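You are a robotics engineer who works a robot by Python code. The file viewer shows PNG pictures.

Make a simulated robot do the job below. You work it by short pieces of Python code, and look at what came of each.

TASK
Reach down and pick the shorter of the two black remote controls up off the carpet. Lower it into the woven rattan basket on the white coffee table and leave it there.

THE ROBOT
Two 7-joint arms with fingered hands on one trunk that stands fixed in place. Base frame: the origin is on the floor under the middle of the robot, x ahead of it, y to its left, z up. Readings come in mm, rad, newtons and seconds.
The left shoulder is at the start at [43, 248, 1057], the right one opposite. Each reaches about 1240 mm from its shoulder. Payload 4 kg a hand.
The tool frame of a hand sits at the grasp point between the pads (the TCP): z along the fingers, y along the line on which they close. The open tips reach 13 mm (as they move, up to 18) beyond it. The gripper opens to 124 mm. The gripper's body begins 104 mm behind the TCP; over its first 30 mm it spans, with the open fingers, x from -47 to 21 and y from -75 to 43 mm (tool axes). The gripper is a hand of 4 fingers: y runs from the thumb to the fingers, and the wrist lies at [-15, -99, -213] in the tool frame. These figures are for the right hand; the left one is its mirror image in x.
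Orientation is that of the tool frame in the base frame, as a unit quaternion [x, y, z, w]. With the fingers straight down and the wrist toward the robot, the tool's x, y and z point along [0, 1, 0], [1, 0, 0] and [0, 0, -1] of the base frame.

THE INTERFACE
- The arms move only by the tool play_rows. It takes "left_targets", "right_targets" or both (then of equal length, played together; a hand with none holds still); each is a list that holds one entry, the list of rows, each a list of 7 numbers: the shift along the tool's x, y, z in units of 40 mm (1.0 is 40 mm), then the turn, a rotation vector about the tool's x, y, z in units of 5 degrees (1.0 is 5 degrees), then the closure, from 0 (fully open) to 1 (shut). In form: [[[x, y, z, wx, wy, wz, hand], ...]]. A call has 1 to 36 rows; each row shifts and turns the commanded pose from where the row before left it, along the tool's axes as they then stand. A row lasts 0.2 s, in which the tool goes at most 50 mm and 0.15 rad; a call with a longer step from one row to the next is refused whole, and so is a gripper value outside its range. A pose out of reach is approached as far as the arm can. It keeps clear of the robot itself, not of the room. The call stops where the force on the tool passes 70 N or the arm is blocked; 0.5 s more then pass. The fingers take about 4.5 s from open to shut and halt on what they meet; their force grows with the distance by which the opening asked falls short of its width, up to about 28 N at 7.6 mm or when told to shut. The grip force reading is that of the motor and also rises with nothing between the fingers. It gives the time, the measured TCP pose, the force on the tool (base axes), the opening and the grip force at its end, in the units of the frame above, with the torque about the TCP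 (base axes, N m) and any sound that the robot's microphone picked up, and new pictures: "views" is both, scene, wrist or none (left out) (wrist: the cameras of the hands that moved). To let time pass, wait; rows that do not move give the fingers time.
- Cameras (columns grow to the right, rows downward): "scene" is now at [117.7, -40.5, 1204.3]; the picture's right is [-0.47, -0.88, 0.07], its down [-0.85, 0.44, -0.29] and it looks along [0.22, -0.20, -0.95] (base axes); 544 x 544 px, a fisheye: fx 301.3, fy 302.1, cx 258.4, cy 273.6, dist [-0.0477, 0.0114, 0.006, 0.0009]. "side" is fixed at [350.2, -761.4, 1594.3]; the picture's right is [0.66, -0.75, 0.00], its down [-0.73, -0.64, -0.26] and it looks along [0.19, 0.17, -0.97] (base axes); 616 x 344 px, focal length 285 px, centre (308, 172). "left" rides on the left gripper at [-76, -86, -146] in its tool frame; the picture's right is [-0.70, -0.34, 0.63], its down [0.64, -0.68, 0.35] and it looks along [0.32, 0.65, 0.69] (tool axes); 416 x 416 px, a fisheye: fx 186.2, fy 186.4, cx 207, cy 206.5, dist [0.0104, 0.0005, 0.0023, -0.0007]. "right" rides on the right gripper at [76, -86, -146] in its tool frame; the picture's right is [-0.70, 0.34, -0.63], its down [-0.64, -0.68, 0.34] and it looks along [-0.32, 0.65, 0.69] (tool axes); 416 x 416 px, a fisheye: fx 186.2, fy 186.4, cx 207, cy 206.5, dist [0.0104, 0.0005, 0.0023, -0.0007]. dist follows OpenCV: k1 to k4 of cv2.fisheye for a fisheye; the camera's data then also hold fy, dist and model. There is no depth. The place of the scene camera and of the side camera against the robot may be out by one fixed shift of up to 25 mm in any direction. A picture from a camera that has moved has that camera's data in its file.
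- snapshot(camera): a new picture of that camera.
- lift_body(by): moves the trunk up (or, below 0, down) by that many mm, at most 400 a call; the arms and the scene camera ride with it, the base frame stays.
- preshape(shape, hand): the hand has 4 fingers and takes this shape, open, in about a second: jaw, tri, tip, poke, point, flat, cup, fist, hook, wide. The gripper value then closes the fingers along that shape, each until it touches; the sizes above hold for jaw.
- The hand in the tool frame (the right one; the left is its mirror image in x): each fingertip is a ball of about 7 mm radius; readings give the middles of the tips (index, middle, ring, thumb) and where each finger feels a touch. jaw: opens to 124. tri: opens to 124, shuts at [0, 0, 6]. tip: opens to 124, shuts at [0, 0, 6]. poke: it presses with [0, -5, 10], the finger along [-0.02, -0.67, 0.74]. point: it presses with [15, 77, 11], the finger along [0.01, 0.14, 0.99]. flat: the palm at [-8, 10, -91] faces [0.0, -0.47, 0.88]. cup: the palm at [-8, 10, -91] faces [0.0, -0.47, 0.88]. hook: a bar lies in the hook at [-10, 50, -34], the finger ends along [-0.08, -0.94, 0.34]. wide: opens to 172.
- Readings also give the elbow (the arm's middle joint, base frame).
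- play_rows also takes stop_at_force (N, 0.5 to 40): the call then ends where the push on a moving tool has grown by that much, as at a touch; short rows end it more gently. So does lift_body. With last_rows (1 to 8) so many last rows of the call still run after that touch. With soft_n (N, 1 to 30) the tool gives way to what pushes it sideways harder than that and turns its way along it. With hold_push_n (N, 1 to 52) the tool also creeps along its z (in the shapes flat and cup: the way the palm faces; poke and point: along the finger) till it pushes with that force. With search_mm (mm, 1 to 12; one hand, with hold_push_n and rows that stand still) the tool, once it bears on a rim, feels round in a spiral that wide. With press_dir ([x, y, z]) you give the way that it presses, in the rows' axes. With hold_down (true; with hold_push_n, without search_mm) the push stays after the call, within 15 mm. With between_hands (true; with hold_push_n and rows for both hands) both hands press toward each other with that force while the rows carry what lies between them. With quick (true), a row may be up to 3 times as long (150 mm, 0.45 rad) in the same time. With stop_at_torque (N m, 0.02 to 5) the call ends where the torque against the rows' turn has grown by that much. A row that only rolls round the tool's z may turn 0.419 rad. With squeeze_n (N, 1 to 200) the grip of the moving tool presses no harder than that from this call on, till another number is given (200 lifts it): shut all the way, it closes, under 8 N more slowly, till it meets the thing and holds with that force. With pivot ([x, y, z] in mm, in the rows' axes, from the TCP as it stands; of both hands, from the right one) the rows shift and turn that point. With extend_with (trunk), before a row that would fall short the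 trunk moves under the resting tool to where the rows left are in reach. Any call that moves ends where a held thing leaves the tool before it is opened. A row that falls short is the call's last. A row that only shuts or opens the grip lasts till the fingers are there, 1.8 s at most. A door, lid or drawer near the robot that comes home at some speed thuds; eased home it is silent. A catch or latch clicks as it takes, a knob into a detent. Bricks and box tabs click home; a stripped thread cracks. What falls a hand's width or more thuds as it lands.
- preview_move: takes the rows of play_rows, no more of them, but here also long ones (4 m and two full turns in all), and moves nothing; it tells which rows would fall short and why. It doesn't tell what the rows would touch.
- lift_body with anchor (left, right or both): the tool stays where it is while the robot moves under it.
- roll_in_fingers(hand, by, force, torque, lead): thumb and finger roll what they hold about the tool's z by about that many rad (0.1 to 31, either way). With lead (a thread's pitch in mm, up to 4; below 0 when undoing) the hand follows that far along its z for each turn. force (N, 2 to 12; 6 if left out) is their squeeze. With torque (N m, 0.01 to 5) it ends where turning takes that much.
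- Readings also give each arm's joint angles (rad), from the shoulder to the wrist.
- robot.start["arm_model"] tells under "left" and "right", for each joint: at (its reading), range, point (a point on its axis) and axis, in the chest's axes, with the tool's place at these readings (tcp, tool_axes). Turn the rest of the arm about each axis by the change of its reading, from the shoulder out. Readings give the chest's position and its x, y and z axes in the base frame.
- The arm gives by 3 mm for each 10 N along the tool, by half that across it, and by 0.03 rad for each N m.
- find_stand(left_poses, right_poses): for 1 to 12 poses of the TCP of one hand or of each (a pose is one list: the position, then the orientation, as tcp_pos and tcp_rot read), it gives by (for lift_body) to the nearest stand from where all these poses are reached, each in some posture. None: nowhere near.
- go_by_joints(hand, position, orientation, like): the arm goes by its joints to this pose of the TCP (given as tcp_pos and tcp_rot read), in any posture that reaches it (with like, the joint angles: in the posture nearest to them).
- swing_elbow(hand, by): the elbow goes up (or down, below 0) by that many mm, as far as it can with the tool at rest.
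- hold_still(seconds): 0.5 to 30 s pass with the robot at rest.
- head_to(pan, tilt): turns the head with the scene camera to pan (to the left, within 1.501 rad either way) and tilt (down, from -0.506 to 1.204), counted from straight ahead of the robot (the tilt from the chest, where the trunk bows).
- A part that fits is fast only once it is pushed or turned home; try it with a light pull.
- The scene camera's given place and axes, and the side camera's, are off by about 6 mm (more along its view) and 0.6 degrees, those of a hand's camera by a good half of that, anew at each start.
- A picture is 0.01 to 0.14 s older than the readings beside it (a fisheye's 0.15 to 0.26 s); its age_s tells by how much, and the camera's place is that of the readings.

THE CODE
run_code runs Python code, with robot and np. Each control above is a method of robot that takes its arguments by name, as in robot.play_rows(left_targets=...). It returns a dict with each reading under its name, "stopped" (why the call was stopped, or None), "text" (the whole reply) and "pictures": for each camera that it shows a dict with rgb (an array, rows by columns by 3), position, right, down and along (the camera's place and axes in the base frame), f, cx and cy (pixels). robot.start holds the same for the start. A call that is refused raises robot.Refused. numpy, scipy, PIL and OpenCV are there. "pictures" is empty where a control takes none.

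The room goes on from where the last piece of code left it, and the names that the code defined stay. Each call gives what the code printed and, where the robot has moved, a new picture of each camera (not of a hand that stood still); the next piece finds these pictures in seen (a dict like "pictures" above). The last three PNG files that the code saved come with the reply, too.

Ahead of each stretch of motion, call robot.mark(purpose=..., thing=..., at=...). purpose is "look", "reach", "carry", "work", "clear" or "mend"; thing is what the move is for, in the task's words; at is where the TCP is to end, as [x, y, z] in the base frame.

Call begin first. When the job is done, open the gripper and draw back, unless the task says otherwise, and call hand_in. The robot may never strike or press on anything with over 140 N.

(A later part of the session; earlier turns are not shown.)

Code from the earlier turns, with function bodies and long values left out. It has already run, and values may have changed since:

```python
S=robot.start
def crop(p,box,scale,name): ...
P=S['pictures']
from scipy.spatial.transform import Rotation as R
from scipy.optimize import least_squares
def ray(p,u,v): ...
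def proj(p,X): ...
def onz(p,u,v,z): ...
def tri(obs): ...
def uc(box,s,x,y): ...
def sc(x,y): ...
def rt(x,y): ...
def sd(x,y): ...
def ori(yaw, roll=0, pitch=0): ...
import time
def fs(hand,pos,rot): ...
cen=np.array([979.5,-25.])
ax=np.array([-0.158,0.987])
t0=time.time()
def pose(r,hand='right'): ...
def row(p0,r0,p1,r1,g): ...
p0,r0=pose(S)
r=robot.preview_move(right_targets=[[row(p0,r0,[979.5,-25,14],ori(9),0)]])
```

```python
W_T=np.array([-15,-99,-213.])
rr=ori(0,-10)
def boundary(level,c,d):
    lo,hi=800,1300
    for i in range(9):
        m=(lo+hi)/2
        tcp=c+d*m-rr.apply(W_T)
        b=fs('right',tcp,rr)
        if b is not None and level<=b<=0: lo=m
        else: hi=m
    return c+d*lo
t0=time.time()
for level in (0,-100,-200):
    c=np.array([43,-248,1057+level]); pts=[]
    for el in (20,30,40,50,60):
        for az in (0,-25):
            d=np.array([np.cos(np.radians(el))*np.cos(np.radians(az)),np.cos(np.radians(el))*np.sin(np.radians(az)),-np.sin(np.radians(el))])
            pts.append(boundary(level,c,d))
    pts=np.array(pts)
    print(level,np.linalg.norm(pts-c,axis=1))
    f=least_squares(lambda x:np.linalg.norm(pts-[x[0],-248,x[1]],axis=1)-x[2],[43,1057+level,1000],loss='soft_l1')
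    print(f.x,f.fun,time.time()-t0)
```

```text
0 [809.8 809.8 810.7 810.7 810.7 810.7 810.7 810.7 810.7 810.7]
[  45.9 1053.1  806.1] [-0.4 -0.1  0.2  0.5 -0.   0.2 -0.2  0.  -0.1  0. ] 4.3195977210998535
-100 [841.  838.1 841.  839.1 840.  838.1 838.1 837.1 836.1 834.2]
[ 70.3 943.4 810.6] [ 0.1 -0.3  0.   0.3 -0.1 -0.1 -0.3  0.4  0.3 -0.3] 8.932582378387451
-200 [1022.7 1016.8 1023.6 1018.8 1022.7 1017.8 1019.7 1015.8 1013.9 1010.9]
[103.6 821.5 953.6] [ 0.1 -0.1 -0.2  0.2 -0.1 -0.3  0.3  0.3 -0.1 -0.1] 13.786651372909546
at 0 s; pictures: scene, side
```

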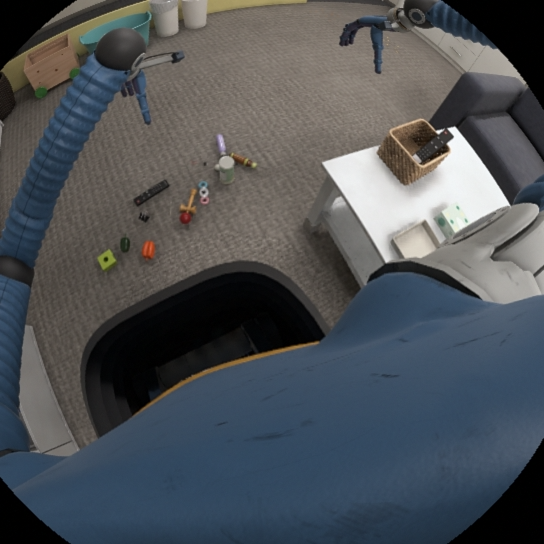

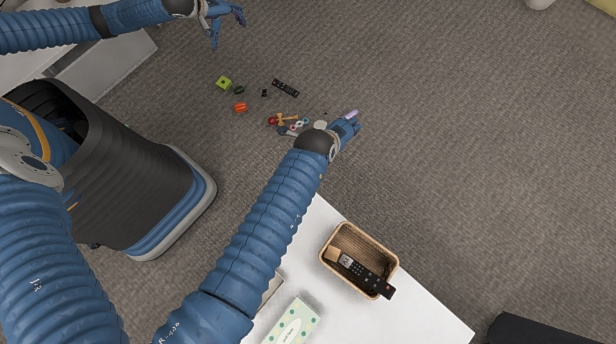

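```python
AM=S['arm_model']
def fk(hand,q):
    m=AM[hand]; T=np.eye(4); pts=[]
    for i in range(7):
        a=np.array(m['axis'][i]);a/=np.linalg.norm(a);p=np.array(m['point'][i])
        pts.append((T@np.r_[p,1])[:3])
        Ri=R.from_rotvec(a*(q[i]-m['at'][i])).as_matrix()
        Ti=np.eye(4);Ti[:3,:3]=Ri;Ti[:3,3]=p-Ri@p
        T=T@Ti
    return np.array(pts),(T@np.r_[m['tcp'],1])[:3],T[:3,:3]@np.array(m['tool_axes']).T
for e in (0.035,0.1,0.2,0.3,0.4,0.5,0.7,1.0,1.5,2):
    q=list(AM['right']['at']);q[3]=e
    pts,t,Rm=fk('right',q); print(e,np.linalg.norm(pts[5]-pts[1]),np.linalg.norm(t+Rm@W_T-pts[1]))
print(Rm.T@(pts[5]-t),Rm.T@(pts[6]-t))
# bundle adjustment
def o_(nm,box,s): return lambda x,y:(nm,*uc(box,s,x,y))
a=o_('scene',(80,110),5);b=o_('side',(200,50),4);c=o_('left',(230,140),5);d=o_('right',(0,125),7)
a2=o_('scene',(360,100),8);d2=o_('right',(115,315),7);b2=o_('side',(305,205),8)
OBS={'ball':[a(526,541),b(288,283),c(426,604),d(281,406)],'blue':[a(615,374),b(422,283),c(464,395),d(531,423)],'white':[a(619,411),b(397,295),c(479,436),d(481,446)],
'pink':[a(623,451),b(372,309),c(494,479),d(432,472)],'dot':[a(625,269),b(502,253),c(433,273),d(680,380)],'lid':[a(733,261),b(481,299),c(559,269),d(645,470)],
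'orange':[a(343,699),b(162,230),c(275,789),d(73,286)],'green':[a(225,673),b(155,160),c(157,766),d(95,152)],'rbtn':[a(291,457),b(298,130),c(177,545),d(349,122)],
'knob':[a(871,274),c(663,217),d(774,659)],'clip':[a(320,537),b(257,171),c(222,617),d(265,189)],
'rcen':[a(358,415),b(343.5,152),c(229,485),d(420,171)],
'A':[a2(245,252),d2(355,205),b2(322,137)],'B':[a2(495,158),d2(805,295),b2(745,450)],'C':[a2(718,410),d2(700,622),b2(545,755)],'D':[a2(500,533),d2(215,595),b2(118,415)],
'red':[a2(684,262),d2(816,527),b2(665,662)],'topR':[a2(688,224),d2(866,503),b2(730,675)],'topL':[a2(752,295),d2(842,592),b2(678,762)],
'k1':[a2(626,301),d2(722,505),b2(588,600)],'k2':[a2(657,337),d2(706,551),b2(560,645)],'k3':[a2(576,341),d2(636,486),b2(522,552)],'k4':[a2(610,377),d2(620,531),b2(492,599)],
'lab1':[a2(442,432),d2(440,415),b2(388,442)],'lab2':[a2(492,497),d2(415,487),b2(343,510)],
'low1':[d2(320,370),b2(310,390)],'low2':[d2(313,452),b2(270,455)],'cube1':[d2(316,388),b2(288,360)],'cube2':[d2(308,488),b2(252,460)],
'baseA':[a2(135,425),d2(225,122)],'baseD':[a2(360,685),d2(88,435)],
'tc1':[('scene',*uc((300,60),4,88,411)),('right',79,278)],'tc2':[('scene',*uc((300,60),4,620,266)),('side',*uc((230,170),4,981,652)),('right',263,365)]}
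cams=['scene','side','left','right']
def adj(p,dx):
    q=dict(p);Rr=R.from_rotvec(np.radians(dx[3:6]))
    q['position']=p['position']+dx[:3]
    for k in('right','down','along'): q[k]=Rr.apply(p[k])
    return q
names=list(OBS)
X0=np.array([tri([(P[n],u,v) for n,u,v in OBS[k]])[0] for k in names])
pR,rR=pose(S);pL,rL=pose(S,'left')
KN=[('scene',*uc((325,0),8,425,570),pR+rR.apply([0.2,-69.4,0.9])),('side',*uc((150,0),9,580,440),pL+rL.apply([0.1,-69.4,0.9])),('scene',*uc((80,110),5,339,55),pL+rL.apply([0.1,-69.4,0.9]))]
def res(x):
    sh=x[:3];D=x[3:27].reshape(4,6).copy();X=x[27:].reshape(-1,3)
    out=list(sh/12)
    for i in range(4):
        s=1 if i<2 else .55
        out+=list(D[i,:3]/(5*s))+list(D[i,3:]/(0.5*s))
    D[:2,:3]+=sh
    C={n:adj(P[n],D[i]) for i,n in enumerate(cams)}
    for k,Xk in zip(names,X):
        w=0.5 if k not in('A','B','C','D','baseA','baseD','low1','low2','cube1','cube2','tc1','tc2') else 1.0
        for n,u,v in OBS[k]: out+=list((proj(C[n],Xk)-[u,v])/w)
    for n,u,v,Xk in KN: out+=list((proj(C[n],Xk)-[u,v])/1.0)
    out.append((X[names.index('dot')][2]-5)/3); out.append((X[names.index('blue')][2]-8)/4);out.append((X[names.index('ball')][2]-25)/3)
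    res.C=C
    return np.array(out)
f=least_squares(res,np.r_[np.zeros(27),X0.ravel()],loss='soft_l1'); res(f.x)
np.set_printoptions(precision=2)
print(f.x[:3],f.x[3:27].reshape(4,6),np.sqrt(np.mean(f.fun**2)))
np.set_printoptions(precision=1)
XB=dict(zip(names,f.x[27:].reshape(-1,3)));C0=res.C
for k,v in XB.items(): print(k,v)
```

```text
0.035 1001.1458186296231 1001.2434386585977
0.1 1002.4281704337944 1002.5236283938061
0.2 1002.3368280173509 1002.4287481083953
0.3 999.7441238761884 999.8322574842376
0.4 994.6565693484164 994.7406772186512
0.5 987.0869423027691 987.1667949931654
0.7 964.5837189710111 964.6544143002756
1.0 912.8885800101515 912.9440859148385
1.5 782.0653691814783 782.0924511331615
2 602.8367909981604 602.8327589498695
[ -15.   -99.  -213.2] [ -15.1  -65.9 -169.3]
[-3.75 -6.58 15.15] [[ 0.18  0.37  3.23  0.09  0.43  0.11]
 [-0.81 -1.43 -1.11 -0.04  0.16 -0.35]
 [ 0.51 -0.24 -0.87 -0.15 -0.03  0.11]
 [ 4.28 -2.17 -4.75 -0.3  -0.11 -0.14]] 0.4423882525027759
ball [ 758.9 -121.9   26.1]
blue [ 896.7 -268.3    9.1]
white [ 853.9 -254.2   13.8]
pink [ 812.9 -240.3   11.3]
dot [1015.4 -327.9    5.5]
lid [ 882.  -387.9  136.7]
orange [696.   84.2  26.7]
green [777.  178.8  21.6]
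rbtn [962.7  49.1  16.3]
knob [ 882.3 -535.9   27.4]
clip [872.2  51.5   6.1]
rcen [985.2 -26.4   2.4]
A [ 495.4 -809.8  577.9]
B [  515.8 -1034.1   573.3]
C [  356.9 -1043.7   574.3]
D [ 341.1 -821.5  579.1]
red [  417.3 -1049.9   609.4]
topR [  431.6 -1071.    613.9]
topL [  389.1 -1074.7   615.1]
k1 [  417.3 -1017.1   586.2]
k2 [  395.3 -1019.    585.8]
k3 [ 415.4 -988.9  564.9]
k4 [ 392.7 -991.1  564.6]
lab1 [ 416.8 -924.6  511. ]
lab2 [ 380.4 -928.7  508.2]
low1 [ 413.9 -886.4  477.3]
low2 [ 379.3 -889.9  491.6]
cube1 [ 414.1 -865.9  512.5]
cube2 [ 369.9 -881.9  511.6]
baseA [ 498.5 -813.8  449. ]
baseD [ 342.3 -820.9  449.8]
tc1 [ 530.4 -575.3  451.4]
tc2 [  511.9 -1424.6   456.8]
at 0 s; pictures: none, as the robot has not moved
```

```python
print(tri([(C0['side'],157,48),(C0['left'],190,351)]),tri([(C0['scene'],30,326),(C0['left'],190,351)]),tri([(C0['scene'],30,326),(C0['side'],157,48)]))
for z in (0,200,400,500):
    print(z,onz(C0['scene'],30,326,z),onz(C0['scene'],76,452,z),onz(C0['side'],157,48,z),onz(C0['left'],190,351,z),onz(C0['left'],140,362,z))
crop(P['side'],(0,0,220,140),4,'a.png')
crop(P['left'],(40,240,260,416),4,'b.png')
```

```text
(array([642.3, 762.2,  41.6]), [5.0, 5.0]) (array([646.5, 803.6,   8.2]), [10.1, 10.1]) (array([656.3, 818.6,  -4.1]), [4.3, 4.3])
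0 [658.1 819.9   0. ] [ 22.1 835.5   0. ] [652.5 809.7   0. ] [641.6 799.7   0. ] [ 651.2 1472.4    0. ]
200 [569.1 678.1 200. ] [ 37.2 691.2 200. ] [614.4 613.4 200. ] [636.9 586.4 200. ] [ 644.4 1110.6  200. ]
400 [480.1 536.4 400. ] [ 52.2 546.9 400. ] [576.2 417.  400. ] [632.1 373.1 400. ] [637.5 748.9 400. ]
500 [435.6 465.5 500. ] [ 59.8 474.8 500. ] [557.1 318.8 500. ] [629.8 266.4 500. ] [634.1 568.  500. ]
at 0 s; pictures: a.png, b.png
```

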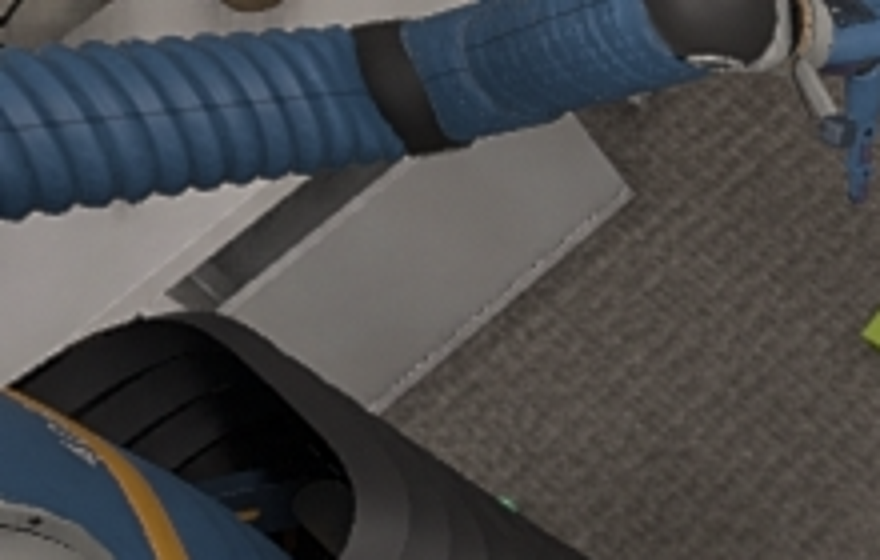

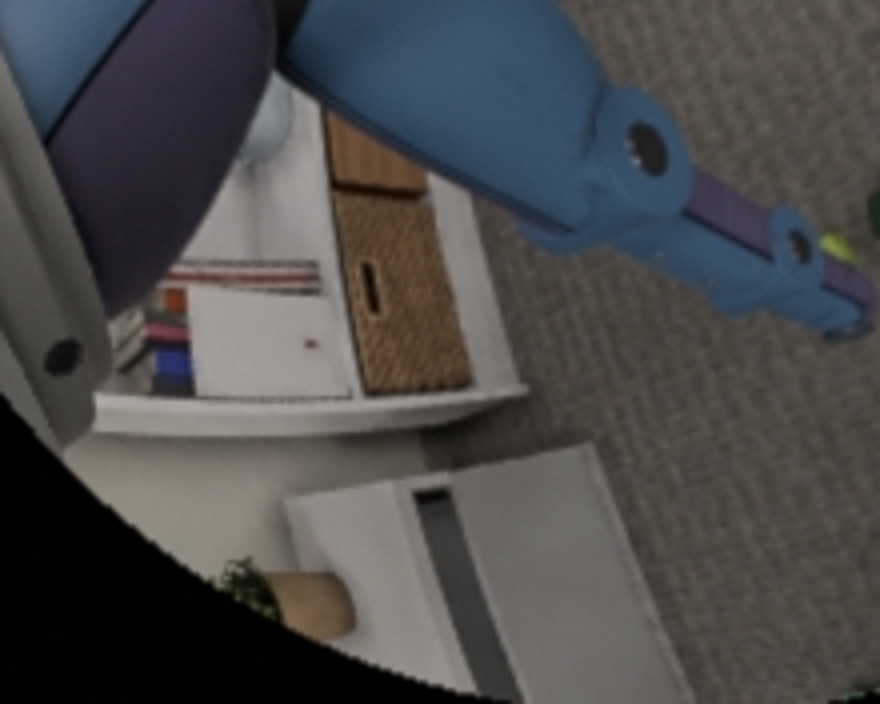

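```python
robot.mark(purpose="reach",thing="the shorter black remote control",at=[973,15,14])
r=robot.lift_body(by=-220)
print(r['text']); cur=r
```

```text
t: 3.2
left_tcp_pos: [705.4, -90.5, 543.7]
left_tcp_rot: [0.708, 0.707, 0.0, -0.002]
left_contact_force: [-0.5, 0.7, 0.2]
left_ft_torque: [0.02, 0.0, 0.01]
left_grip_width: 123.6
left_finger_force: 0.0
left_shape: jaw
left_fingertips: [[-7.9, 69.4, 4.7], [9.6, 68.9, 5.0], [26.1, 70.2, -0.3], [0.1, -69.4, 0.9]]
left_joint angles: [1.4, 0.169, -0.92, 2.039, 0.304, -2.018, 1.037]
left_elbow: [517.7, 307.9, 477.5]
right_tcp_pos: [597.8, -638.8, 622.2]
right_tcp_rot: [0.708, 0.706, 0.002, -0.001]
right_contact_force: [-0.2, 0.0, 0.3]
right_ft_torque: [-0.03, 0.01, 0.0]
right_grip_width: 123.9
right_finger_force: 0.1
right_shape: jaw
right_fingertips: [[8.1, 68.2, 4.8], [-10.0, 69.1, 5.0], [-26.2, 70.1, -0.9], [0.2, -69.4, 0.9]]
right_joint angles: [0.913, 2.077, -0.648, 2.11, 1.621, -0.534, 0.407]
right_elbow: [52.7, -711.2, 1021.8]
trunk travel left (down, up): [0.0, 477.0]
chest position: [80.5, -3.6, 815.5]
chest axes: [[0.8573, 0.002, -0.5147], [0.0001, 1.0, 0.004], [0.5147, -0.0035, 0.8573]]
head pan, tilt: [-0.501, 1.133]
at 3 s; pictures: scene, right, left, side
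```

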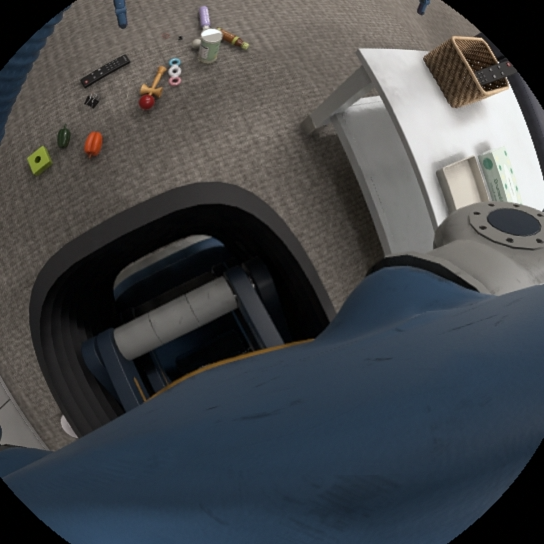

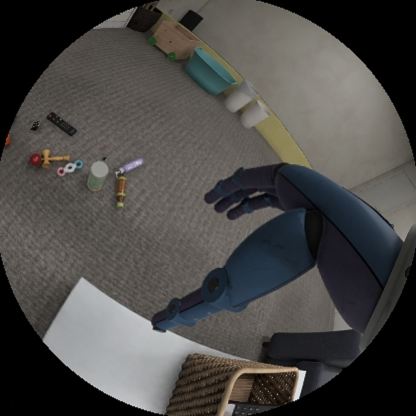

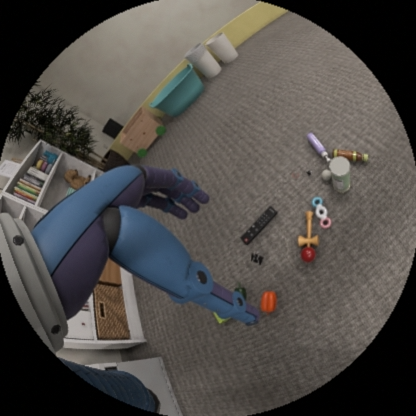

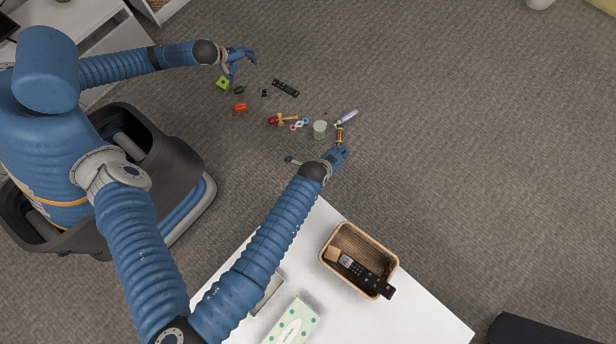

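```python
P1=dict(seen)
p0,r0=pose(cur);pl0,rl0=pose(cur,'left')
ch=np.array(cur['chest position']);CA=np.array(cur['chest axes']).T
sh=ch+CA@np.array(AM['right']['point'][1]);print('shoulder',sh)
for s in (45,0):
    for roll,pitch in ((0,0),(-5,0),(-10,0),(-15,0),(-10,10),(-5,10)):
        p=np.r_[cen+ax*s,14];o=ori(9,roll,pitch)
        r=robot.preview_move(right_targets=[[row(p0,r0,p,o,0)]])
        print(s,roll,pitch,round(np.linalg.norm(p+o.apply(W_T)-sh)),r['text'].split('\n')[0])
crop(P1['left'],(225,190,305,275),11,'a.png')
crop(P1['scene'],(65,40,175,120),9,'b.png')
crop(P1['right'],(25,100,95,175),11,'c.png')
```

```text
shoulder [ 111.8 -247.1  798.7]
45 0 0 984 every row is in reach
45 -5 0 975 every row is in reach
45 -10 0 968 every row is in reach
45 -15 0 963 every row is in reach
45 -10 10 969 every row is in reach
45 -5 10 975 every row is in reach
0 0 0 980 every row is in reach
0 -5 0 971 every row is in reach
0 -10 0 964 every row is in reach
0 -15 0 959 every row is in reach
0 -10 10 966 every row is in reach
0 -5 10 973 every row is in reach
at 3 s; pictures: scene, side, a.png, b.png, c.png
```

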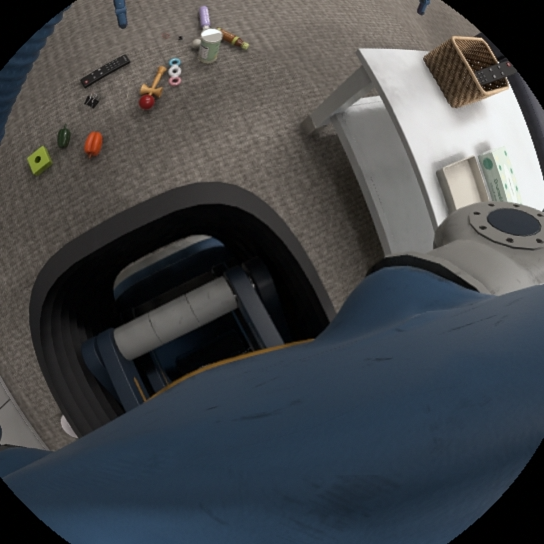

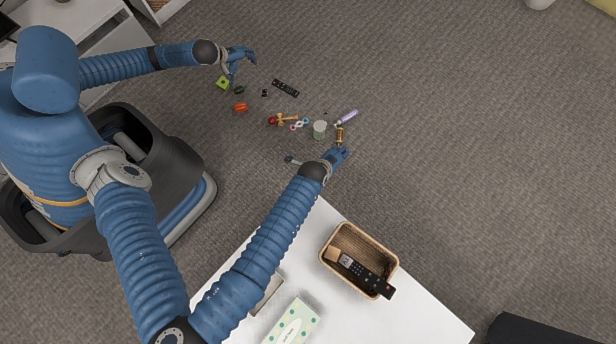

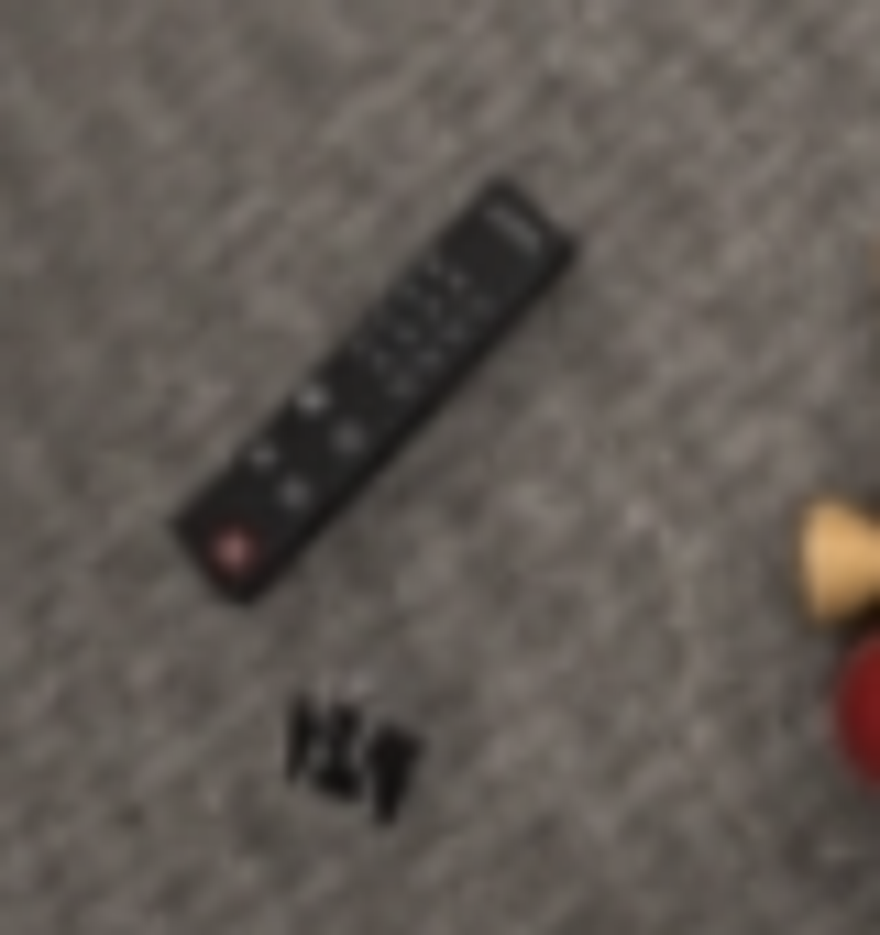

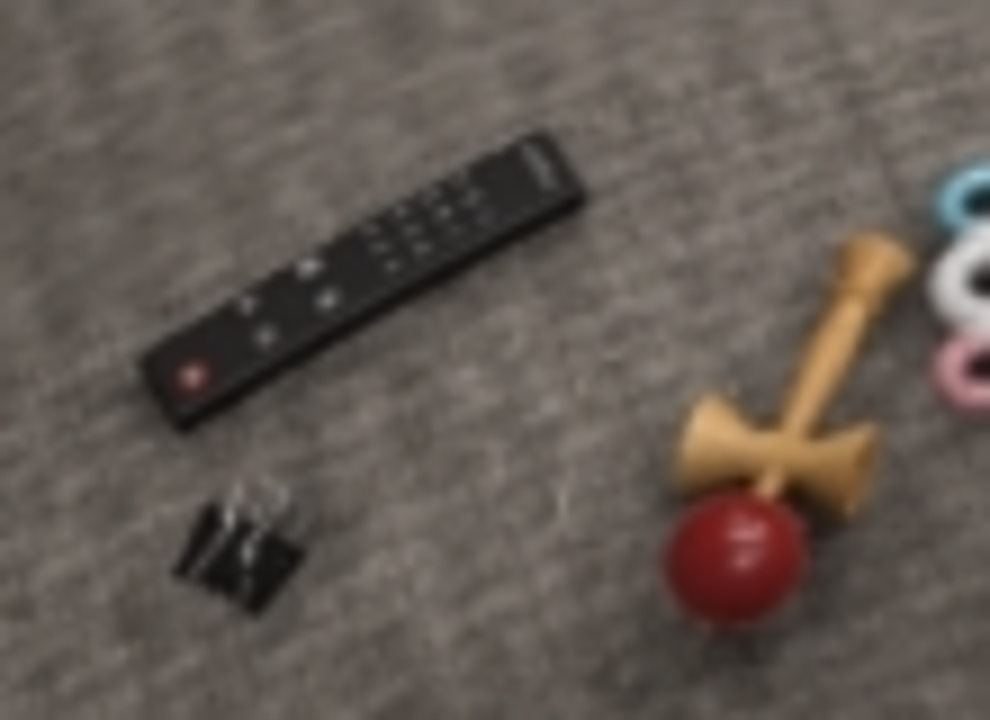

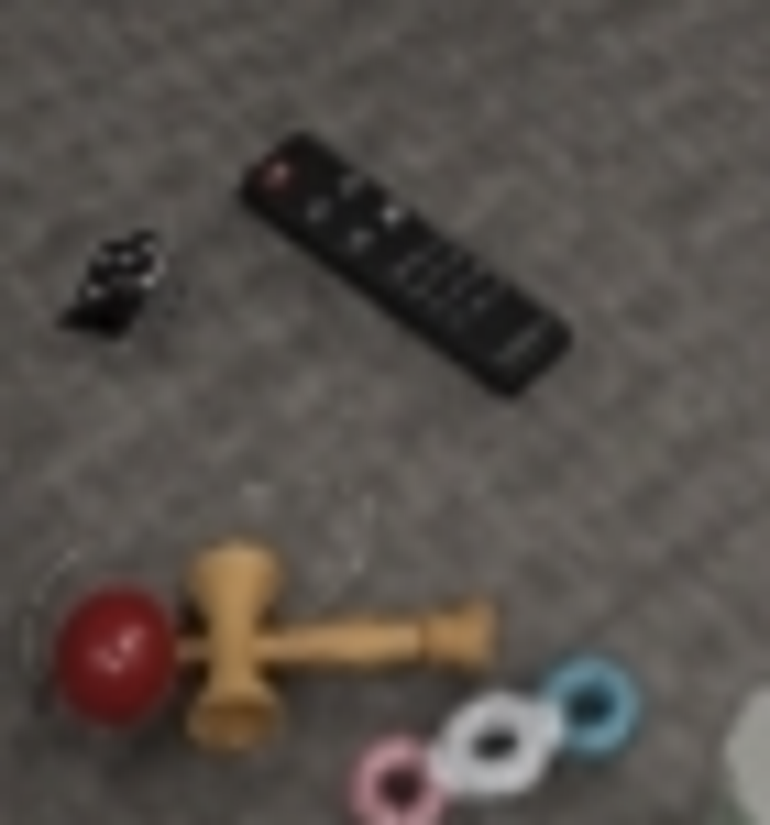

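```python
from scipy.spatial.transform import Slerp
from scipy.special import comb
def bez(ctrl,n=400):
    ctrl=np.array(ctrl,float);t=np.linspace(0,1,n)[:,None];k=len(ctrl)-1
    return sum(comb(k,i)*t**i*(1-t)**(k-i)*ctrl[i] for i in range(k+1))
def prof(n,a=3,b=4):
    v=np.ones(n)
    for i in range(min(a,n)): v[i]=min(v[i],(i+1)/(a+1))
    for i in range(min(b,n)): v[n-1-i]=min(v[n-1-i],(i+1)/(b+1))
    return np.cumsum(v)/v.sum()
def path(ctrl,r0,r1,n,g0,g1,a=3,b=4,rs=(0,1)):
    B=bez(ctrl);L=np.r_[0,np.cumsum(np.linalg.norm(np.diff(B,axis=0),axis=1))]
    sl=Slerp([0,1],R.concatenate([r0,r1]));rows=[];pp,rp=B[0],r0
    for s in prof(n,a,b):
        s=min(s,1.)
        p=np.array([np.interp(s*L[-1],L,B[:,i]) for i in range(3)])
        r=sl(float(np.clip((s-rs[0])/(rs[1]-rs[0]),0,1)))
        rows.append(row(pp,rp,p,r,g0+(g1-g0)*s));pp,rp=p,r
    return rows
def chk(rows):
    A=np.array(rows);return len(A),np.linalg.norm(A[:,:3],axis=1).max()*40,np.radians(np.linalg.norm(A[:,3:6],axis=1).max()*5)
pre=np.array([975,12,95.])
rr_=path([p0,[860,-200,480],[975,12,260],pre],r0,ori(9),25,0,0.42)
ll_=path([pl0,pl0+[0,200,0]],rl0,rl0*R.from_euler('x',-8,degrees=True),12,0,0)+[[0,0,0,0,0,0,0]]*13
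print(chk(rr_),chk(ll_))
print(robot.preview_move(right_targets=[rr_],left_targets=[ll_])['text'])
```

```text
(25, np.float64(44.91570721793366), np.float64(0.007440506693087353)) (25, np.float64(23.52941176470604), np.float64(0.016426628254064306))
right hand would fall short: row 17, 18, 19, 20, 21, 22, 23, 24, 25 (row 17: joint 1, 2 at its end (1 is at the shoulder); short by 12.0 mm and 0.0 rad; another posture of the arm reaches the last pose; with extend_with the robot looks for a place from which the rows are in reach)
left fingertips at the last pose, as now bent (base frame): [[774.0, 102.0, 547.0], [774.0, 119.0, 547.0], [774.0, 136.0, 552.0], [636.0, 110.0, 532.0]]
right fingertips at the last pose, as now bent (base frame): [[1042.0, 31.0, 88.0], [1045.0, 14.0, 88.0], [1048.0, -3.0, 93.0], [907.0, 1.0, 92.0]]
at 3 s; pictures: scene, side
```

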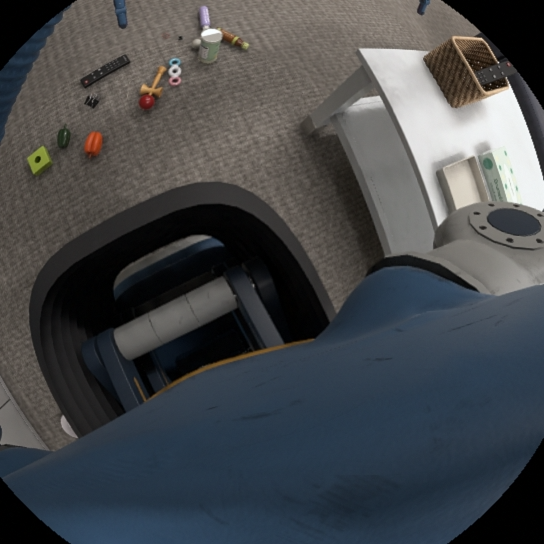

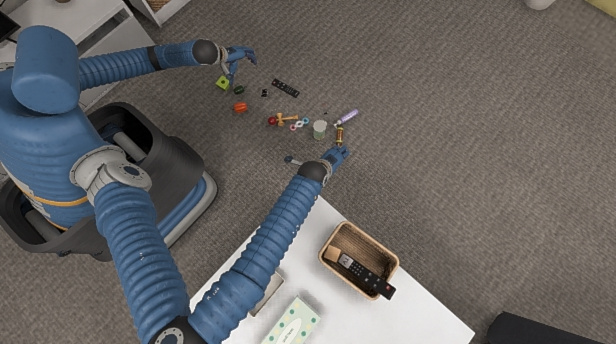

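```python
fin=np.array([975,12,16.])
cands={'straight':[p0,pre],
'a':[p0,[800,-300,330],[965,0,190],pre],
'b':[p0,[760,-400,350],[965,0,190],pre],
'c':[p0,[850,-450,420],[965,0,200],pre],
'd':[p0,[850,-550,450],[965,0,200],pre],
'e':[p0,[750,-550,350],[965,0,200],pre],
'f':[p0,[700,-300,400],[965,0,200],pre],
'g':[p0,[800,-300,420],[965,0,200],pre]}
for k,c_ in cands.items():
    rr_=path(c_,r0,ori(9),25,0,0.42)+path([pre,fin],ori(9),ori(9),4,.42,.42)
    l2=ll_+[[0]*7]*4
    print(k,chk(rr_)[1],robot.preview_move(right_targets=[rr_],left_targets=[l2])['text'].split('\n')[0])
```

```text
straight 42.7239195824649 every row is in reach
a 43.02593661525488 every row is in reach
b 43.03334588936481 every row is in reach
c 43.48805931792 right hand would fall short: row 18, 19, 20, 21, 22, 23, 24, 25, 26, 27, 28, 29 (row 18: joint 1, 2 at its end (1 is at the shoulder); short by 32.0 mm and 0.0 rad; another posture of the arm reaches the last pose; with extend_with the robot looks for a place from which the rows are in reach)
d 43.92650966580624 right hand would fall short: row 18, 19, 20, 21, 22, 23, 24, 25, 26, 27, 28, 29 (row 18: joint 1, 2 at its end (1 is at the shoulder); short by 32.0 mm and 0.0 rad; another posture of the arm reaches the last pose; with extend_with the robot looks for a place from which the rows are in reach)
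e 43.59361336024858 every row is in reach
f 43.298269745652675 every row is in reach
g 43.29077991027943 right hand would fall short: row 18, 19, 20, 21, 22, 23, 24, 25, 26, 27, 28, 29 (row 18: joint 1, 2 at its end (1 is at the shoulder); short by 32.0 mm and 0.0 rad; another posture of the arm reaches the last pose; with extend_with the robot looks for a place from which the rows are in reach)
at 3 s; pictures: scene, side
```

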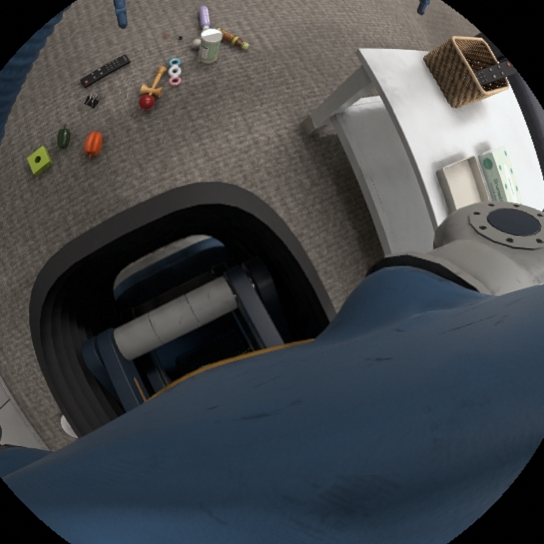

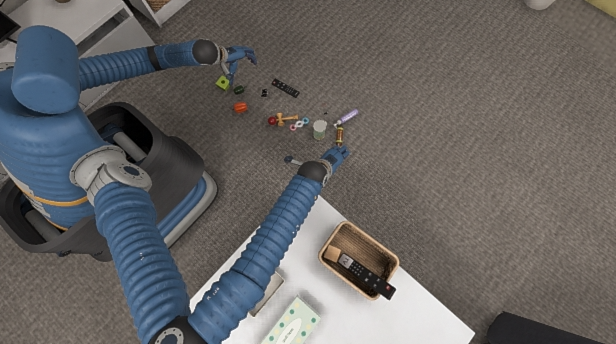

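```python
for z in (260,330,400):
    out=[]
    for x in (600,660,720,780,840):
        rr_=path([p0,[x,-360,z],[950,-10,200],pre],r0,ori(9),25,0,0.42)+path([pre,fin],ori(9),ori(9),4,.42,.42)
        out.append((x,robot.preview_move(right_targets=[rr_],left_targets=[l2])['text'][:9]))
    print(z,out)
# own damped least squares run of the same paths
def fkb(q,ch=ch,CA=CA):
    pts,t,Rm=fk('right',q);return ch+pts@CA.T,ch+CA@t,CA@Rm
lim=np.array(AM['right']['range'])
def ik(q,p,r,ch=ch,CA=CA):
    q=np.array(q,float)
    def e(q):
        _,t,Rm=fkb(q,ch,CA);return np.r_[(p-t)/1000,0.3*(r*R.from_matrix(Rm).inv()).as_rotvec()]
    for it in range(25):
        e0=e(q)
        if np.linalg.norm(e0)<1e-4:break
        J=np.array([(e0-e(q+1e-4*np.eye(7)[i]))/1e-4 for i in range(7)]).T
        q=np.clip(q+J.T@np.linalg.solve(J@J.T+1e-4*np.eye(6),e0),lim[:,0],lim[:,1])
    return q
for c1 in ([670,-360,330],[860,-200,480]):
    q=cur['right_joint angles'];B=bez([p0,c1,[950,-10,200],pre],25)
    for i,p in enumerate(B):
        q=ik(q,p,ori(9*i/24))
        if i%3==0: print(i,p,np.round(q,2).tolist(),fkb(q)[0][3])
```

```text
260 [(600, 'every row'), (660, 'every row'), (720, 'every row'), (780, 'every row'), (840, 'every row')]
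330 [(600, 'every row'), (660, 'every row'), (720, 'every row'), (780, 'every row'), (840, 'every row')]
400 [(600, 'every row'), (660, 'every row'), (720, 'every row'), (780, 'every row'), (840, 'right han')]
0 [ 597.8 -638.8  622.2] [0.9, 2.06, -0.65, 2.1, 1.62, -0.53, 0.4] [  58.7 -715.9 1020.3]
3 [ 633.7 -531.7  520. ] [0.66, 1.79, -0.41, 2.19, 1.09, -0.71, 0.84] [ 134.3 -758.3  898.3]
6 [ 683.7 -422.6  431.3] [0.74, 1.13, -0.32, 2.17, 0.77, -1.22, 0.68] [ 193.2 -713.4  580.3]
9 [ 742.3 -316.2  354.7] [0.9, 0.85, -0.53, 2.04, 0.55, -1.29, 0.66] [ 269.  -623.7  474.4]
12 [ 804.1 -217.1  288.4] [1.0, 0.62, -0.66, 1.84, 0.39, -1.27, 0.65] [ 331.5 -530.7  420.5]
15 [ 863.7 -130.1  230.9] [1.08, 0.43, -0.75, 1.6, 0.3, -1.19, 0.64] [ 383.3 -442.4  398.9]
18 [915.7 -59.8 180.6] [1.15, 0.28, -0.8, 1.34, 0.25, -1.08, 0.62] [ 425.3 -363.2  398.8]
21 [954.6 -10.8 135.8] [1.22, 0.15, -0.83, 1.08, 0.23, -0.94, 0.6] [ 456.8 -297.2  411.2]
24 [975.  12.  95.] [1.26, 0.06, -0.85, 0.86, 0.23, -0.81, 0.57] [ 475.  -251.8  424.9]
0 [ 597.8 -638.8  622.2] [0.9, 2.06, -0.65, 2.1, 1.62, -0.53, 0.4] [  58.7 -715.9 1020.3]
3 [ 688.3 -485.8  563. ] [0.15, 1.83, 0.2, 2.15, 1.15, -0.79, 0.9] [ 199.  -747.7  914.9]
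6 [ 763.8 -355.1  494.6] [-0.37, 2.19, 0.51, 2.07, 0.91, -0.68, 1.39] [ 380.1 -660.1  969.6]
9 [ 825.8 -245.9  420.6] [-0.64, 2.43, 0.68, 1.91, 0.81, -0.69, 1.6] [ 499.8 -569.   931.1]
12 [ 875.4 -157.1  344.6] [-0.88, 2.57, 0.86, 1.71, 0.78, -0.74, 1.59] [ 561.8 -506.5  842.2]
15 [913.8 -87.9 270.5] [-1.15, 2.57, 1.15, 1.5, 0.72, -0.83, 1.41] [ 561.6 -501.7  730.6]
18 [942.4 -37.3 201.7] [-1.15, 2.57, 1.1, 1.36, 0.69, -0.75, 1.47] [ 560.9 -502.4  729. ]
21 [962.4  -4.3 142. ] [-1.15, 2.57, 1.06, 1.26, 0.65, -0.7, 1.53] [ 560.3 -503.   727.6]
24 [975.  12.  95.] [-1.15, 2.57, 1.02, 1.19, 0.62, -0.65, 1.59] [ 559.8 -503.6  726.4]
at 3 s; pictures: scene, side
```

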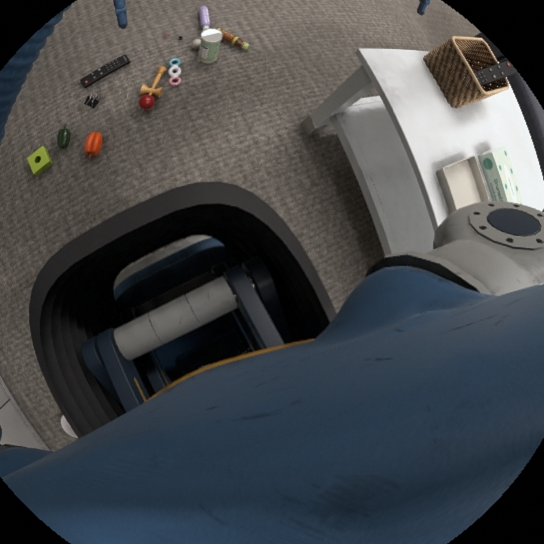

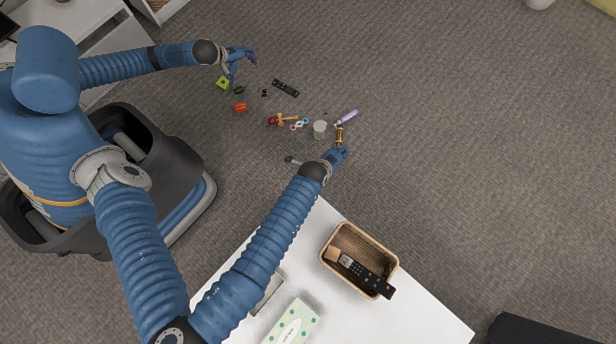

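```python
r=robot.preview_move(right_targets=[rr_[:8]]);print({k:v for k,v in r.items() if k!='pictures'})
def boxd(p,lo,hi): return np.linalg.norm(np.maximum(0,np.maximum(np.array(lo)-p,p-np.array(hi))),axis=-1)
def seg(a,b,n=12): return a+(b-a)*np.linspace(0,1,n)[:,None]
def armpts(q,ch=ch,CA=CA):
    pts,t,Rm=fkb(q,ch,CA)
    A=np.r_[seg(pts[1],pts[3]),seg(pts[3],pts[5]),seg(pts[5],t,5)]
    return A,np.r_[np.full(12,68),np.linspace(62,48,12),np.full(5,60)],t,pts
def tclear(A,rad):
    return min((boxd(A,[-400,-1430,0],[532,-565,452])-rad).min(),(boxd(A,[-60,-900,0],[230,-740,560])-rad).min(),(boxd(A,[335,-1080,0],[522,-800,615])-rad).min())
def leftpts(pl): return np.r_[seg(pl+[-69,0,0],pl+[-60,0,130],5),seg(pl+[69,0,0],pl+[50,0,90],4),[pl+[-86,-76,146]],[pl+[-99,15,213]]]
def ik_elbow(q,p,r,ez,ch=ch,CA=CA):
    def f(q):
        pts,t,Rm=fkb(q,ch,CA);return np.r_[(p-t),300*(r*R.from_matrix(Rm).inv()).as_rotvec(),0.05*(pts[3][2]-ez)]
    return least_squares(f,np.clip(q,lim[:,0]+1e-3,lim[:,1]-1e-3),bounds=(lim[:,0],lim[:,1])).x
q0=np.array(cur['right_joint angles']);q=np.array([1.26,0.06,-0.85,0.86,0.23,-0.81,0.57])
QS={}
for ez in (460,500,540,580,620,660):
    q=ik_elbow(q,pre,ori(9),ez);QS[ez]=q;tc=[];lc=[];dev=[];T=[]
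    for s in np.linspace(0,1,30):
        A,rad,t,pts=armpts(q0+(q-q0)*s);tc.append(tclear(A,rad));T.append(t)
        lc.append((np.linalg.norm(A[:,None]-leftpts(pl0)[None],axis=2)-rad[:,None]-12).min())
        u=(pre-p0)/np.linalg.norm(pre-p0);dev.append(np.linalg.norm(np.cross(t-p0,u)))
    print(ez,np.round(q,2).tolist(),pts[3],'table',round(min(tc)),'left',round(min(lc)),'dev',round(max(dev)))
    print('   ',np.array(T)[::4].round().tolist())
```

```text
{'stopped': None, 'text': 'every row is in reach\nright fingertips at the last pose, as now bent (base frame): [[810.0, -434.0, 472.0], [811.0, -451.0, 472.0], [812.0, -468.0, 477.0], [672.0, -449.0, 476.0]]', 'every row is in reach': '', 'right fingertips at the last pose, as now bent (base frame)': [[810.0, -434.0, 472.0], [811.0, -451.0, 472.0], [812.0, -468.0, 477.0], [672.0, -449.0, 476.0]]}
460 [1.37, 0.13, -1.15, 0.86, 0.39, -0.77, 0.75] [ 506.4 -282.   460. ] table -39 left 100 dev 255
    [[595.0, -635.0, 631.0], [661.0, -672.0, 546.0], [728.0, -668.0, 439.0], [797.0, -617.0, 326.0], [862.0, -519.0, 222.0], [916.0, -380.0, 143.0], [955.0, -214.0, 98.0], [974.0, -34.0, 91.0]]
500 [1.48, 0.16, -1.44, 0.86, 0.53, -0.71, 0.92] [ 536.1 -295.9  500. ] table -35 left 87 dev 254
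    [[595.0, -635.0, 631.0], [652.0, -672.0, 535.0], [712.0, -663.0, 417.0], [775.0, -603.0, 296.0], [837.0, -497.0, 192.0], [892.0, -356.0, 119.0], [937.0, -197.0, 83.0], [969.0, -30.0, 87.0]]
540 [1.6, 0.16, -1.71, 0.86, 0.66, -0.65, 1.08] [ 561.6 -295.8  540. ] table -33 left 74 dev 253
    [[595.0, -635.0, 631.0], [644.0, -671.0, 523.0], [699.0, -654.0, 395.0], [757.0, -584.0, 268.0], [815.0, -469.0, 165.0], [869.0, -329.0, 96.0], [918.0, -178.0, 68.0], [964.0, -26.0, 84.0]]
580 [1.7, 0.14, -1.97, 0.86, 0.77, -0.57, 1.23] [ 583.5 -283.4  580. ] table -41 left 58 dev 253
    [[595.0, -635.0, 631.0], [638.0, -668.0, 511.0], [687.0, -641.0, 371.0], [741.0, -557.0, 239.0], [793.0, -435.0, 136.0], [844.0, -297.0, 72.0], [898.0, -158.0, 52.0], [959.0, -22.0, 80.0]]
620 [1.8, 0.08, -2.25, 0.86, 0.89, -0.48, 1.4] [ 601.3 -257.3  620. ] table -49 left 32 dev 258
    [[595.0, -635.0, 631.0], [632.0, -663.0, 496.0], [676.0, -621.0, 343.0], [722.0, -521.0, 206.0], [766.0, -391.0, 103.0], [812.0, -258.0, 44.0], [872.0, -137.0, 32.0], [953.0, -19.0, 74.0]]
660 [1.89, -0.03, -2.57, 0.86, 1.0, -0.36, 1.62] [ 612.6 -213.   658.3] table -54 left -24 dev 274
    [[595.0, -635.0, 631.0], [626.0, -654.0, 476.0], [662.0, -592.0, 308.0], [696.0, -473.0, 164.0], [727.0, -336.0, 62.0], [766.0, -215.0, 7.0], [837.0, -117.0, 3.0], [945.0, -17.0, 67.0]]
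at 3 s; pictures: scene, side
```

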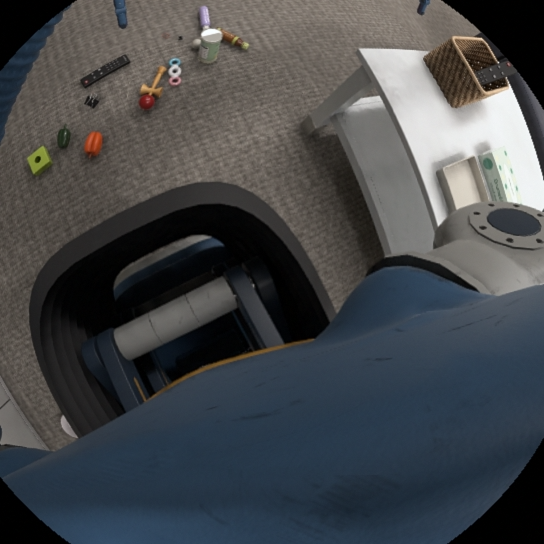

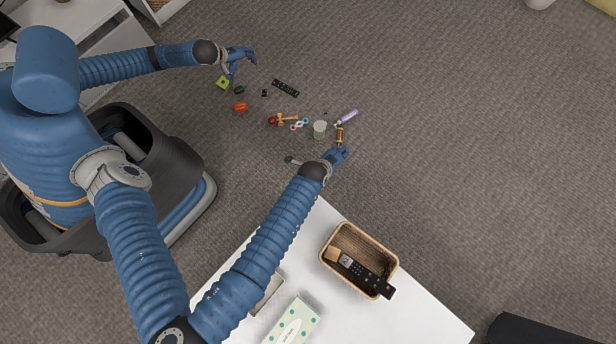

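```python
def leftc(q,pl):
    A,rad,t,pts=armpts(q);Rm=fkb(q)[2]
    A=np.r_[A,[t+Rm@[76,-86,-146]],[t+Rm@[0,70,-20]]];rad=np.r_[rad,25,30]
    return (np.linalg.norm(A[:,None]-leftpts(pl)[None],axis=2)-rad[:,None]-12).min()
MID={}
for mid in ([740,-400,480],[780,-340,440],[800,-320,400]):
  mid=np.array(mid,float)
  for ez in (640,700,760):
    q=ik_elbow([1.3,1.0,-1.0,2.0,0.9,-1.0,0.9],mid,ori(4),ez);tc=[];lc=[];dev=[];an=[]
    for s in np.linspace(0,1,20):
        qq=q0+(q-q0)*s;A,rad,t,pts=armpts(qq);tc.append(tclear(A,rad));lc.append(leftc(qq,pl0))
        u=(mid-p0)/np.linalg.norm(mid-p0);dev.append(np.linalg.norm(np.cross(t-p0,u)));an.append(np.degrees(np.arccos(-fkb(qq)[2][2,2].clip(-1,1))))
    MID[(mid[0],ez)]=(mid,q)
    qq=q;tc2=[];lc2=[]
    for i,p in enumerate(bez([mid,[900,-140,290],[970,5,190],pre],15)):
        qq=ik(qq,p,ori(4+5*i/14));A,rad,t,pt2=armpts(qq);tc2.append(tclear(A,rad));lc2.append(leftc(qq,pl0))
    print(mid,np.round(q,2).tolist(),pts[3],'table',round(min(tc)),'left',round(min(lc)),'dev',round(max(dev)),'tilt',round(max(an)),'| then table',round(min(tc2)),'left',round(min(lc2)),pt2[3])
```

```text
[ 740. -400.  480.] [1.18, 1.18, -0.71, 2.08, 0.88, -1.2, 0.72] [ 267.  -718.8  640. ] table 23 left 141 dev 43 tilt 4 | then table -20 left 16 [ 496.7 -274.4  448.3]
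[ 740. -400.  480.] [1.47, 1.26, -1.06, 2.08, 0.91, -1.1, 0.82] [ 274.4 -732.4  700. ] table 56 left 141 dev 55 tilt 5 | then table 30 left 16 [ 520.8 -290.5  478.5]
[ 740. -400.  480.] [1.88, 1.3, -1.54, 2.08, 0.93, -0.99, 0.91] [ 284.7 -737.3  760. ] table 48 left 141 dev 71 tilt 8 | then table 84 left 16 [ 556.  -296.9  530.7]
[ 780. -340.  440.] [1.41, 1.09, -1.02, 2.01, 0.79, -1.16, 0.85] [ 332.1 -692.1  640. ] table 36 left 125 dev 71 tilt 6 | then table 18 left 16 [ 515.9 -287.9  472. ]
[ 780. -340.  440.] [1.68, 1.13, -1.35, 2.01, 0.82, -1.07, 0.95] [ 345.3 -702.6  700. ] table 52 left 125 dev 80 tilt 8 | then table 61 left 16 [ 540.9 -296.8  507. ]
[ 780. -340.  440.] [1.97, 1.14, -1.71, 2.01, 0.84, -0.97, 1.06] [ 360.4 -703.6  760. ] table 42 left 125 dev 89 tilt 11 | then table 106 left 16 [ 566.7 -294.2  548.7]
[ 800. -320.  400.] [1.49, 1.04, -1.17, 1.94, 0.74, -1.1, 0.9] [ 358.6 -678.   640. ] table 37 left 136 dev 84 tilt 7 | then table 37 left 20 [ 525.4 -292.5  484.8]
[ 800. -320.  400.] [1.74, 1.07, -1.49, 1.94, 0.77, -1.01, 1.02] [ 376.2 -685.3  700. ] table 47 left 136 dev 92 tilt 9 | then table 75 left 20 [ 549.9 -297.4  520.9]
[ 800. -320.  400.] [2.0, 1.06, -1.82, 1.94, 0.79, -0.91, 1.14] [ 395.5 -682.7  760. ] table 38 left 136 dev 99 tilt 13 | then table 119 left 20 [ 572.9 -291.2  559.7]
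at 3 s; pictures: none, as the robot has not moved
```

```python
mid=np.array([745,-395,500.])
qm=ik_elbow([1.8,1.3,-1.45,2.08,0.93,-1.0,0.9],mid,ori(4),755)
th=[];tc=[]
for s in np.linspace(0,1,20):
    qq=q0+(qm-q0)*s;A,rad,t,pts=armpts(qq);Rm=fkb(qq)[2]
    tc.append(tclear(A,rad));th.append(boxd(t+Rm@[0,-69,1],[-400,-1430,0],[532,-565,452]))
print(np.round(qm,2).tolist(),min(tc),min(th))
assert min(tc)>45 and min(th)>70
robot.mark(purpose="reach",thing="the shorter black remote control",at=[975,12,18])
cur=robot.go_by_joints(hand='right',position=mid.tolist(),orientation=ori(4).as_quat().tolist(),like=qm.tolist())
print(cur['text'])
```

```text
[1.84, 1.28, -1.45, 2.09, 0.95, -1.04, 0.88] 56.293821725101694 72.03776605832545
t: 7.3
left_tcp_pos: [705.0, -91.0, 541.8]
left_tcp_rot: [0.707, 0.707, -0.001, -0.003]
left_contact_force: [-0.3, -0.1, 0.1]
left_ft_torque: [-0.02, -0.03, -0.05]
left_grip_width: 123.6
left_finger_force: 0.1
left_shape: jaw
left_fingertips: [[-7.9, 69.4, 4.7], [9.6, 68.9, 5.0], [26.1, 70.2, -0.3], [0.1, -69.4, 0.9]]
left_joint angles: [1.403, 0.168, -0.918, 2.04, 0.304, -2.021, 1.037]
left_elbow: [519.6, 307.7, 475.3]
right_tcp_pos: [745.0, -394.5, 499.6]
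right_tcp_rot: [0.683, 0.731, -0.001, -0.001]
right_contact_force: [-0.1, -0.7, 0.1]
right_ft_torque: [0.01, 0.02, 0.04]
right_grip_width: 123.9
right_finger_force: 0.1
right_shape: jaw
right_fingertips: [[8.1, 68.2, 4.8], [-10.0, 69.1, 5.0], [-26.2, 70.1, -0.9], [0.2, -69.4, 0.9]]
right_joint angles: [1.794, 1.285, -1.368, 2.101, 0.958, -1.073, 0.876]
right_elbow: [285.0, -734.1, 745.7]
trunk travel left (down, up): [0.0, 477.0]
chest position: [84.3, -2.6, 814.0]
chest axes: [[0.8548, 0.0019, -0.519], [-0.0001, 1.0, 0.0035], [0.519, -0.0029, 0.8548]]
head pan, tilt: [-0.501, 1.133]
at 7 s; pictures: scene, right, side
```

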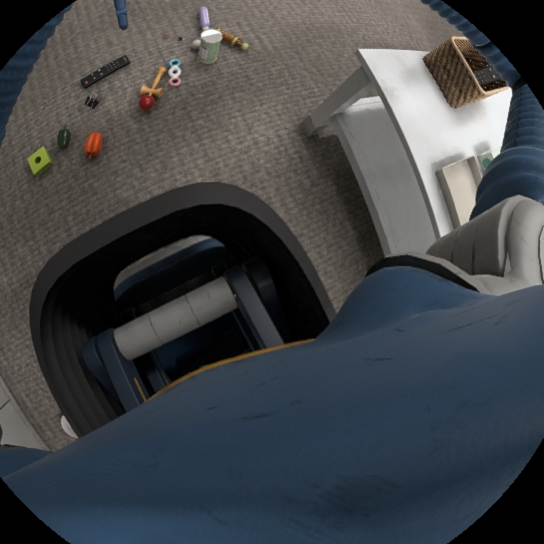

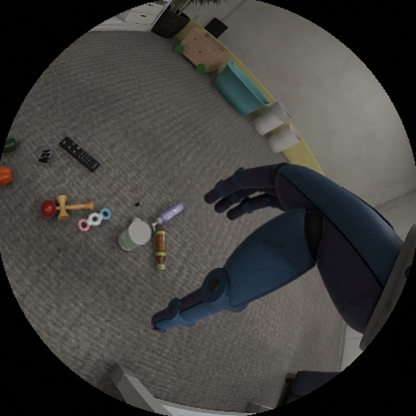

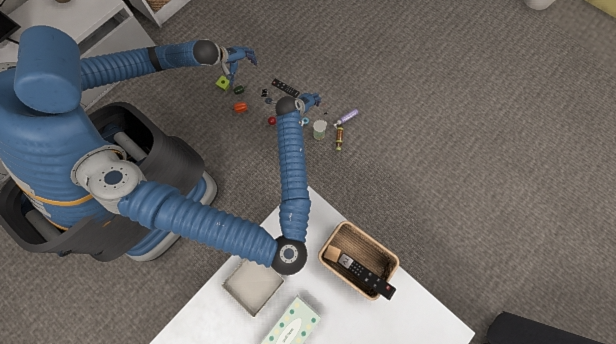

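```python
P2=dict(seen)
p0,r0=pose(cur);pl0,rl0=pose(cur,'left')
ctrl=[p0,[880,-150,480],[975,12,300],pre]
rr_=path(ctrl,r0,ori(9),20,0,0.42)
ll_=path([pl0,pl0+[0,210,0]],rl0,rl0*R.from_euler('x',-8,degrees=True),10,0,0,a=2,b=3)+[[0]*7]*10
qq=np.array(cur['right_joint angles']);tc=[]
for i,p in enumerate(bez(ctrl,15)):
    qq=ik(qq,p,ori(4+5*i/14));A,rad,t,pt2=armpts(qq);tc.append(round(tclear(A,rad)))
pv=robot.preview_move(right_targets=[rr_],left_targets=[ll_])['text']
print(chk(rr_),tc,pv)
if pv.startswith('every') and min(tc)>110:
    cur=robot.play_rows(right_targets=[rr_],left_targets=[ll_]);print(cur['text'])
```

```text
(20, np.float64(41.20599349011785), np.float64(0.005409572549217358)) [86, 78, 87, 105, 129, 148, 133, 123, 120, 125, 134, 148, 165, 185, 207] every row is in reach
left fingertips at the last pose, as now bent (base frame): [[774.0, 112.0, 547.0], [774.0, 129.0, 547.0], [774.0, 146.0, 552.0], [636.0, 120.0, 532.0]]
right fingertips at the last pose, as now bent (base frame): [[1042.0, 31.0, 91.0], [1045.0, 14.0, 91.0], [1048.0, -3.0, 96.0], [907.0, 1.0, 95.0]]
at 7 s; pictures: scene, side
```

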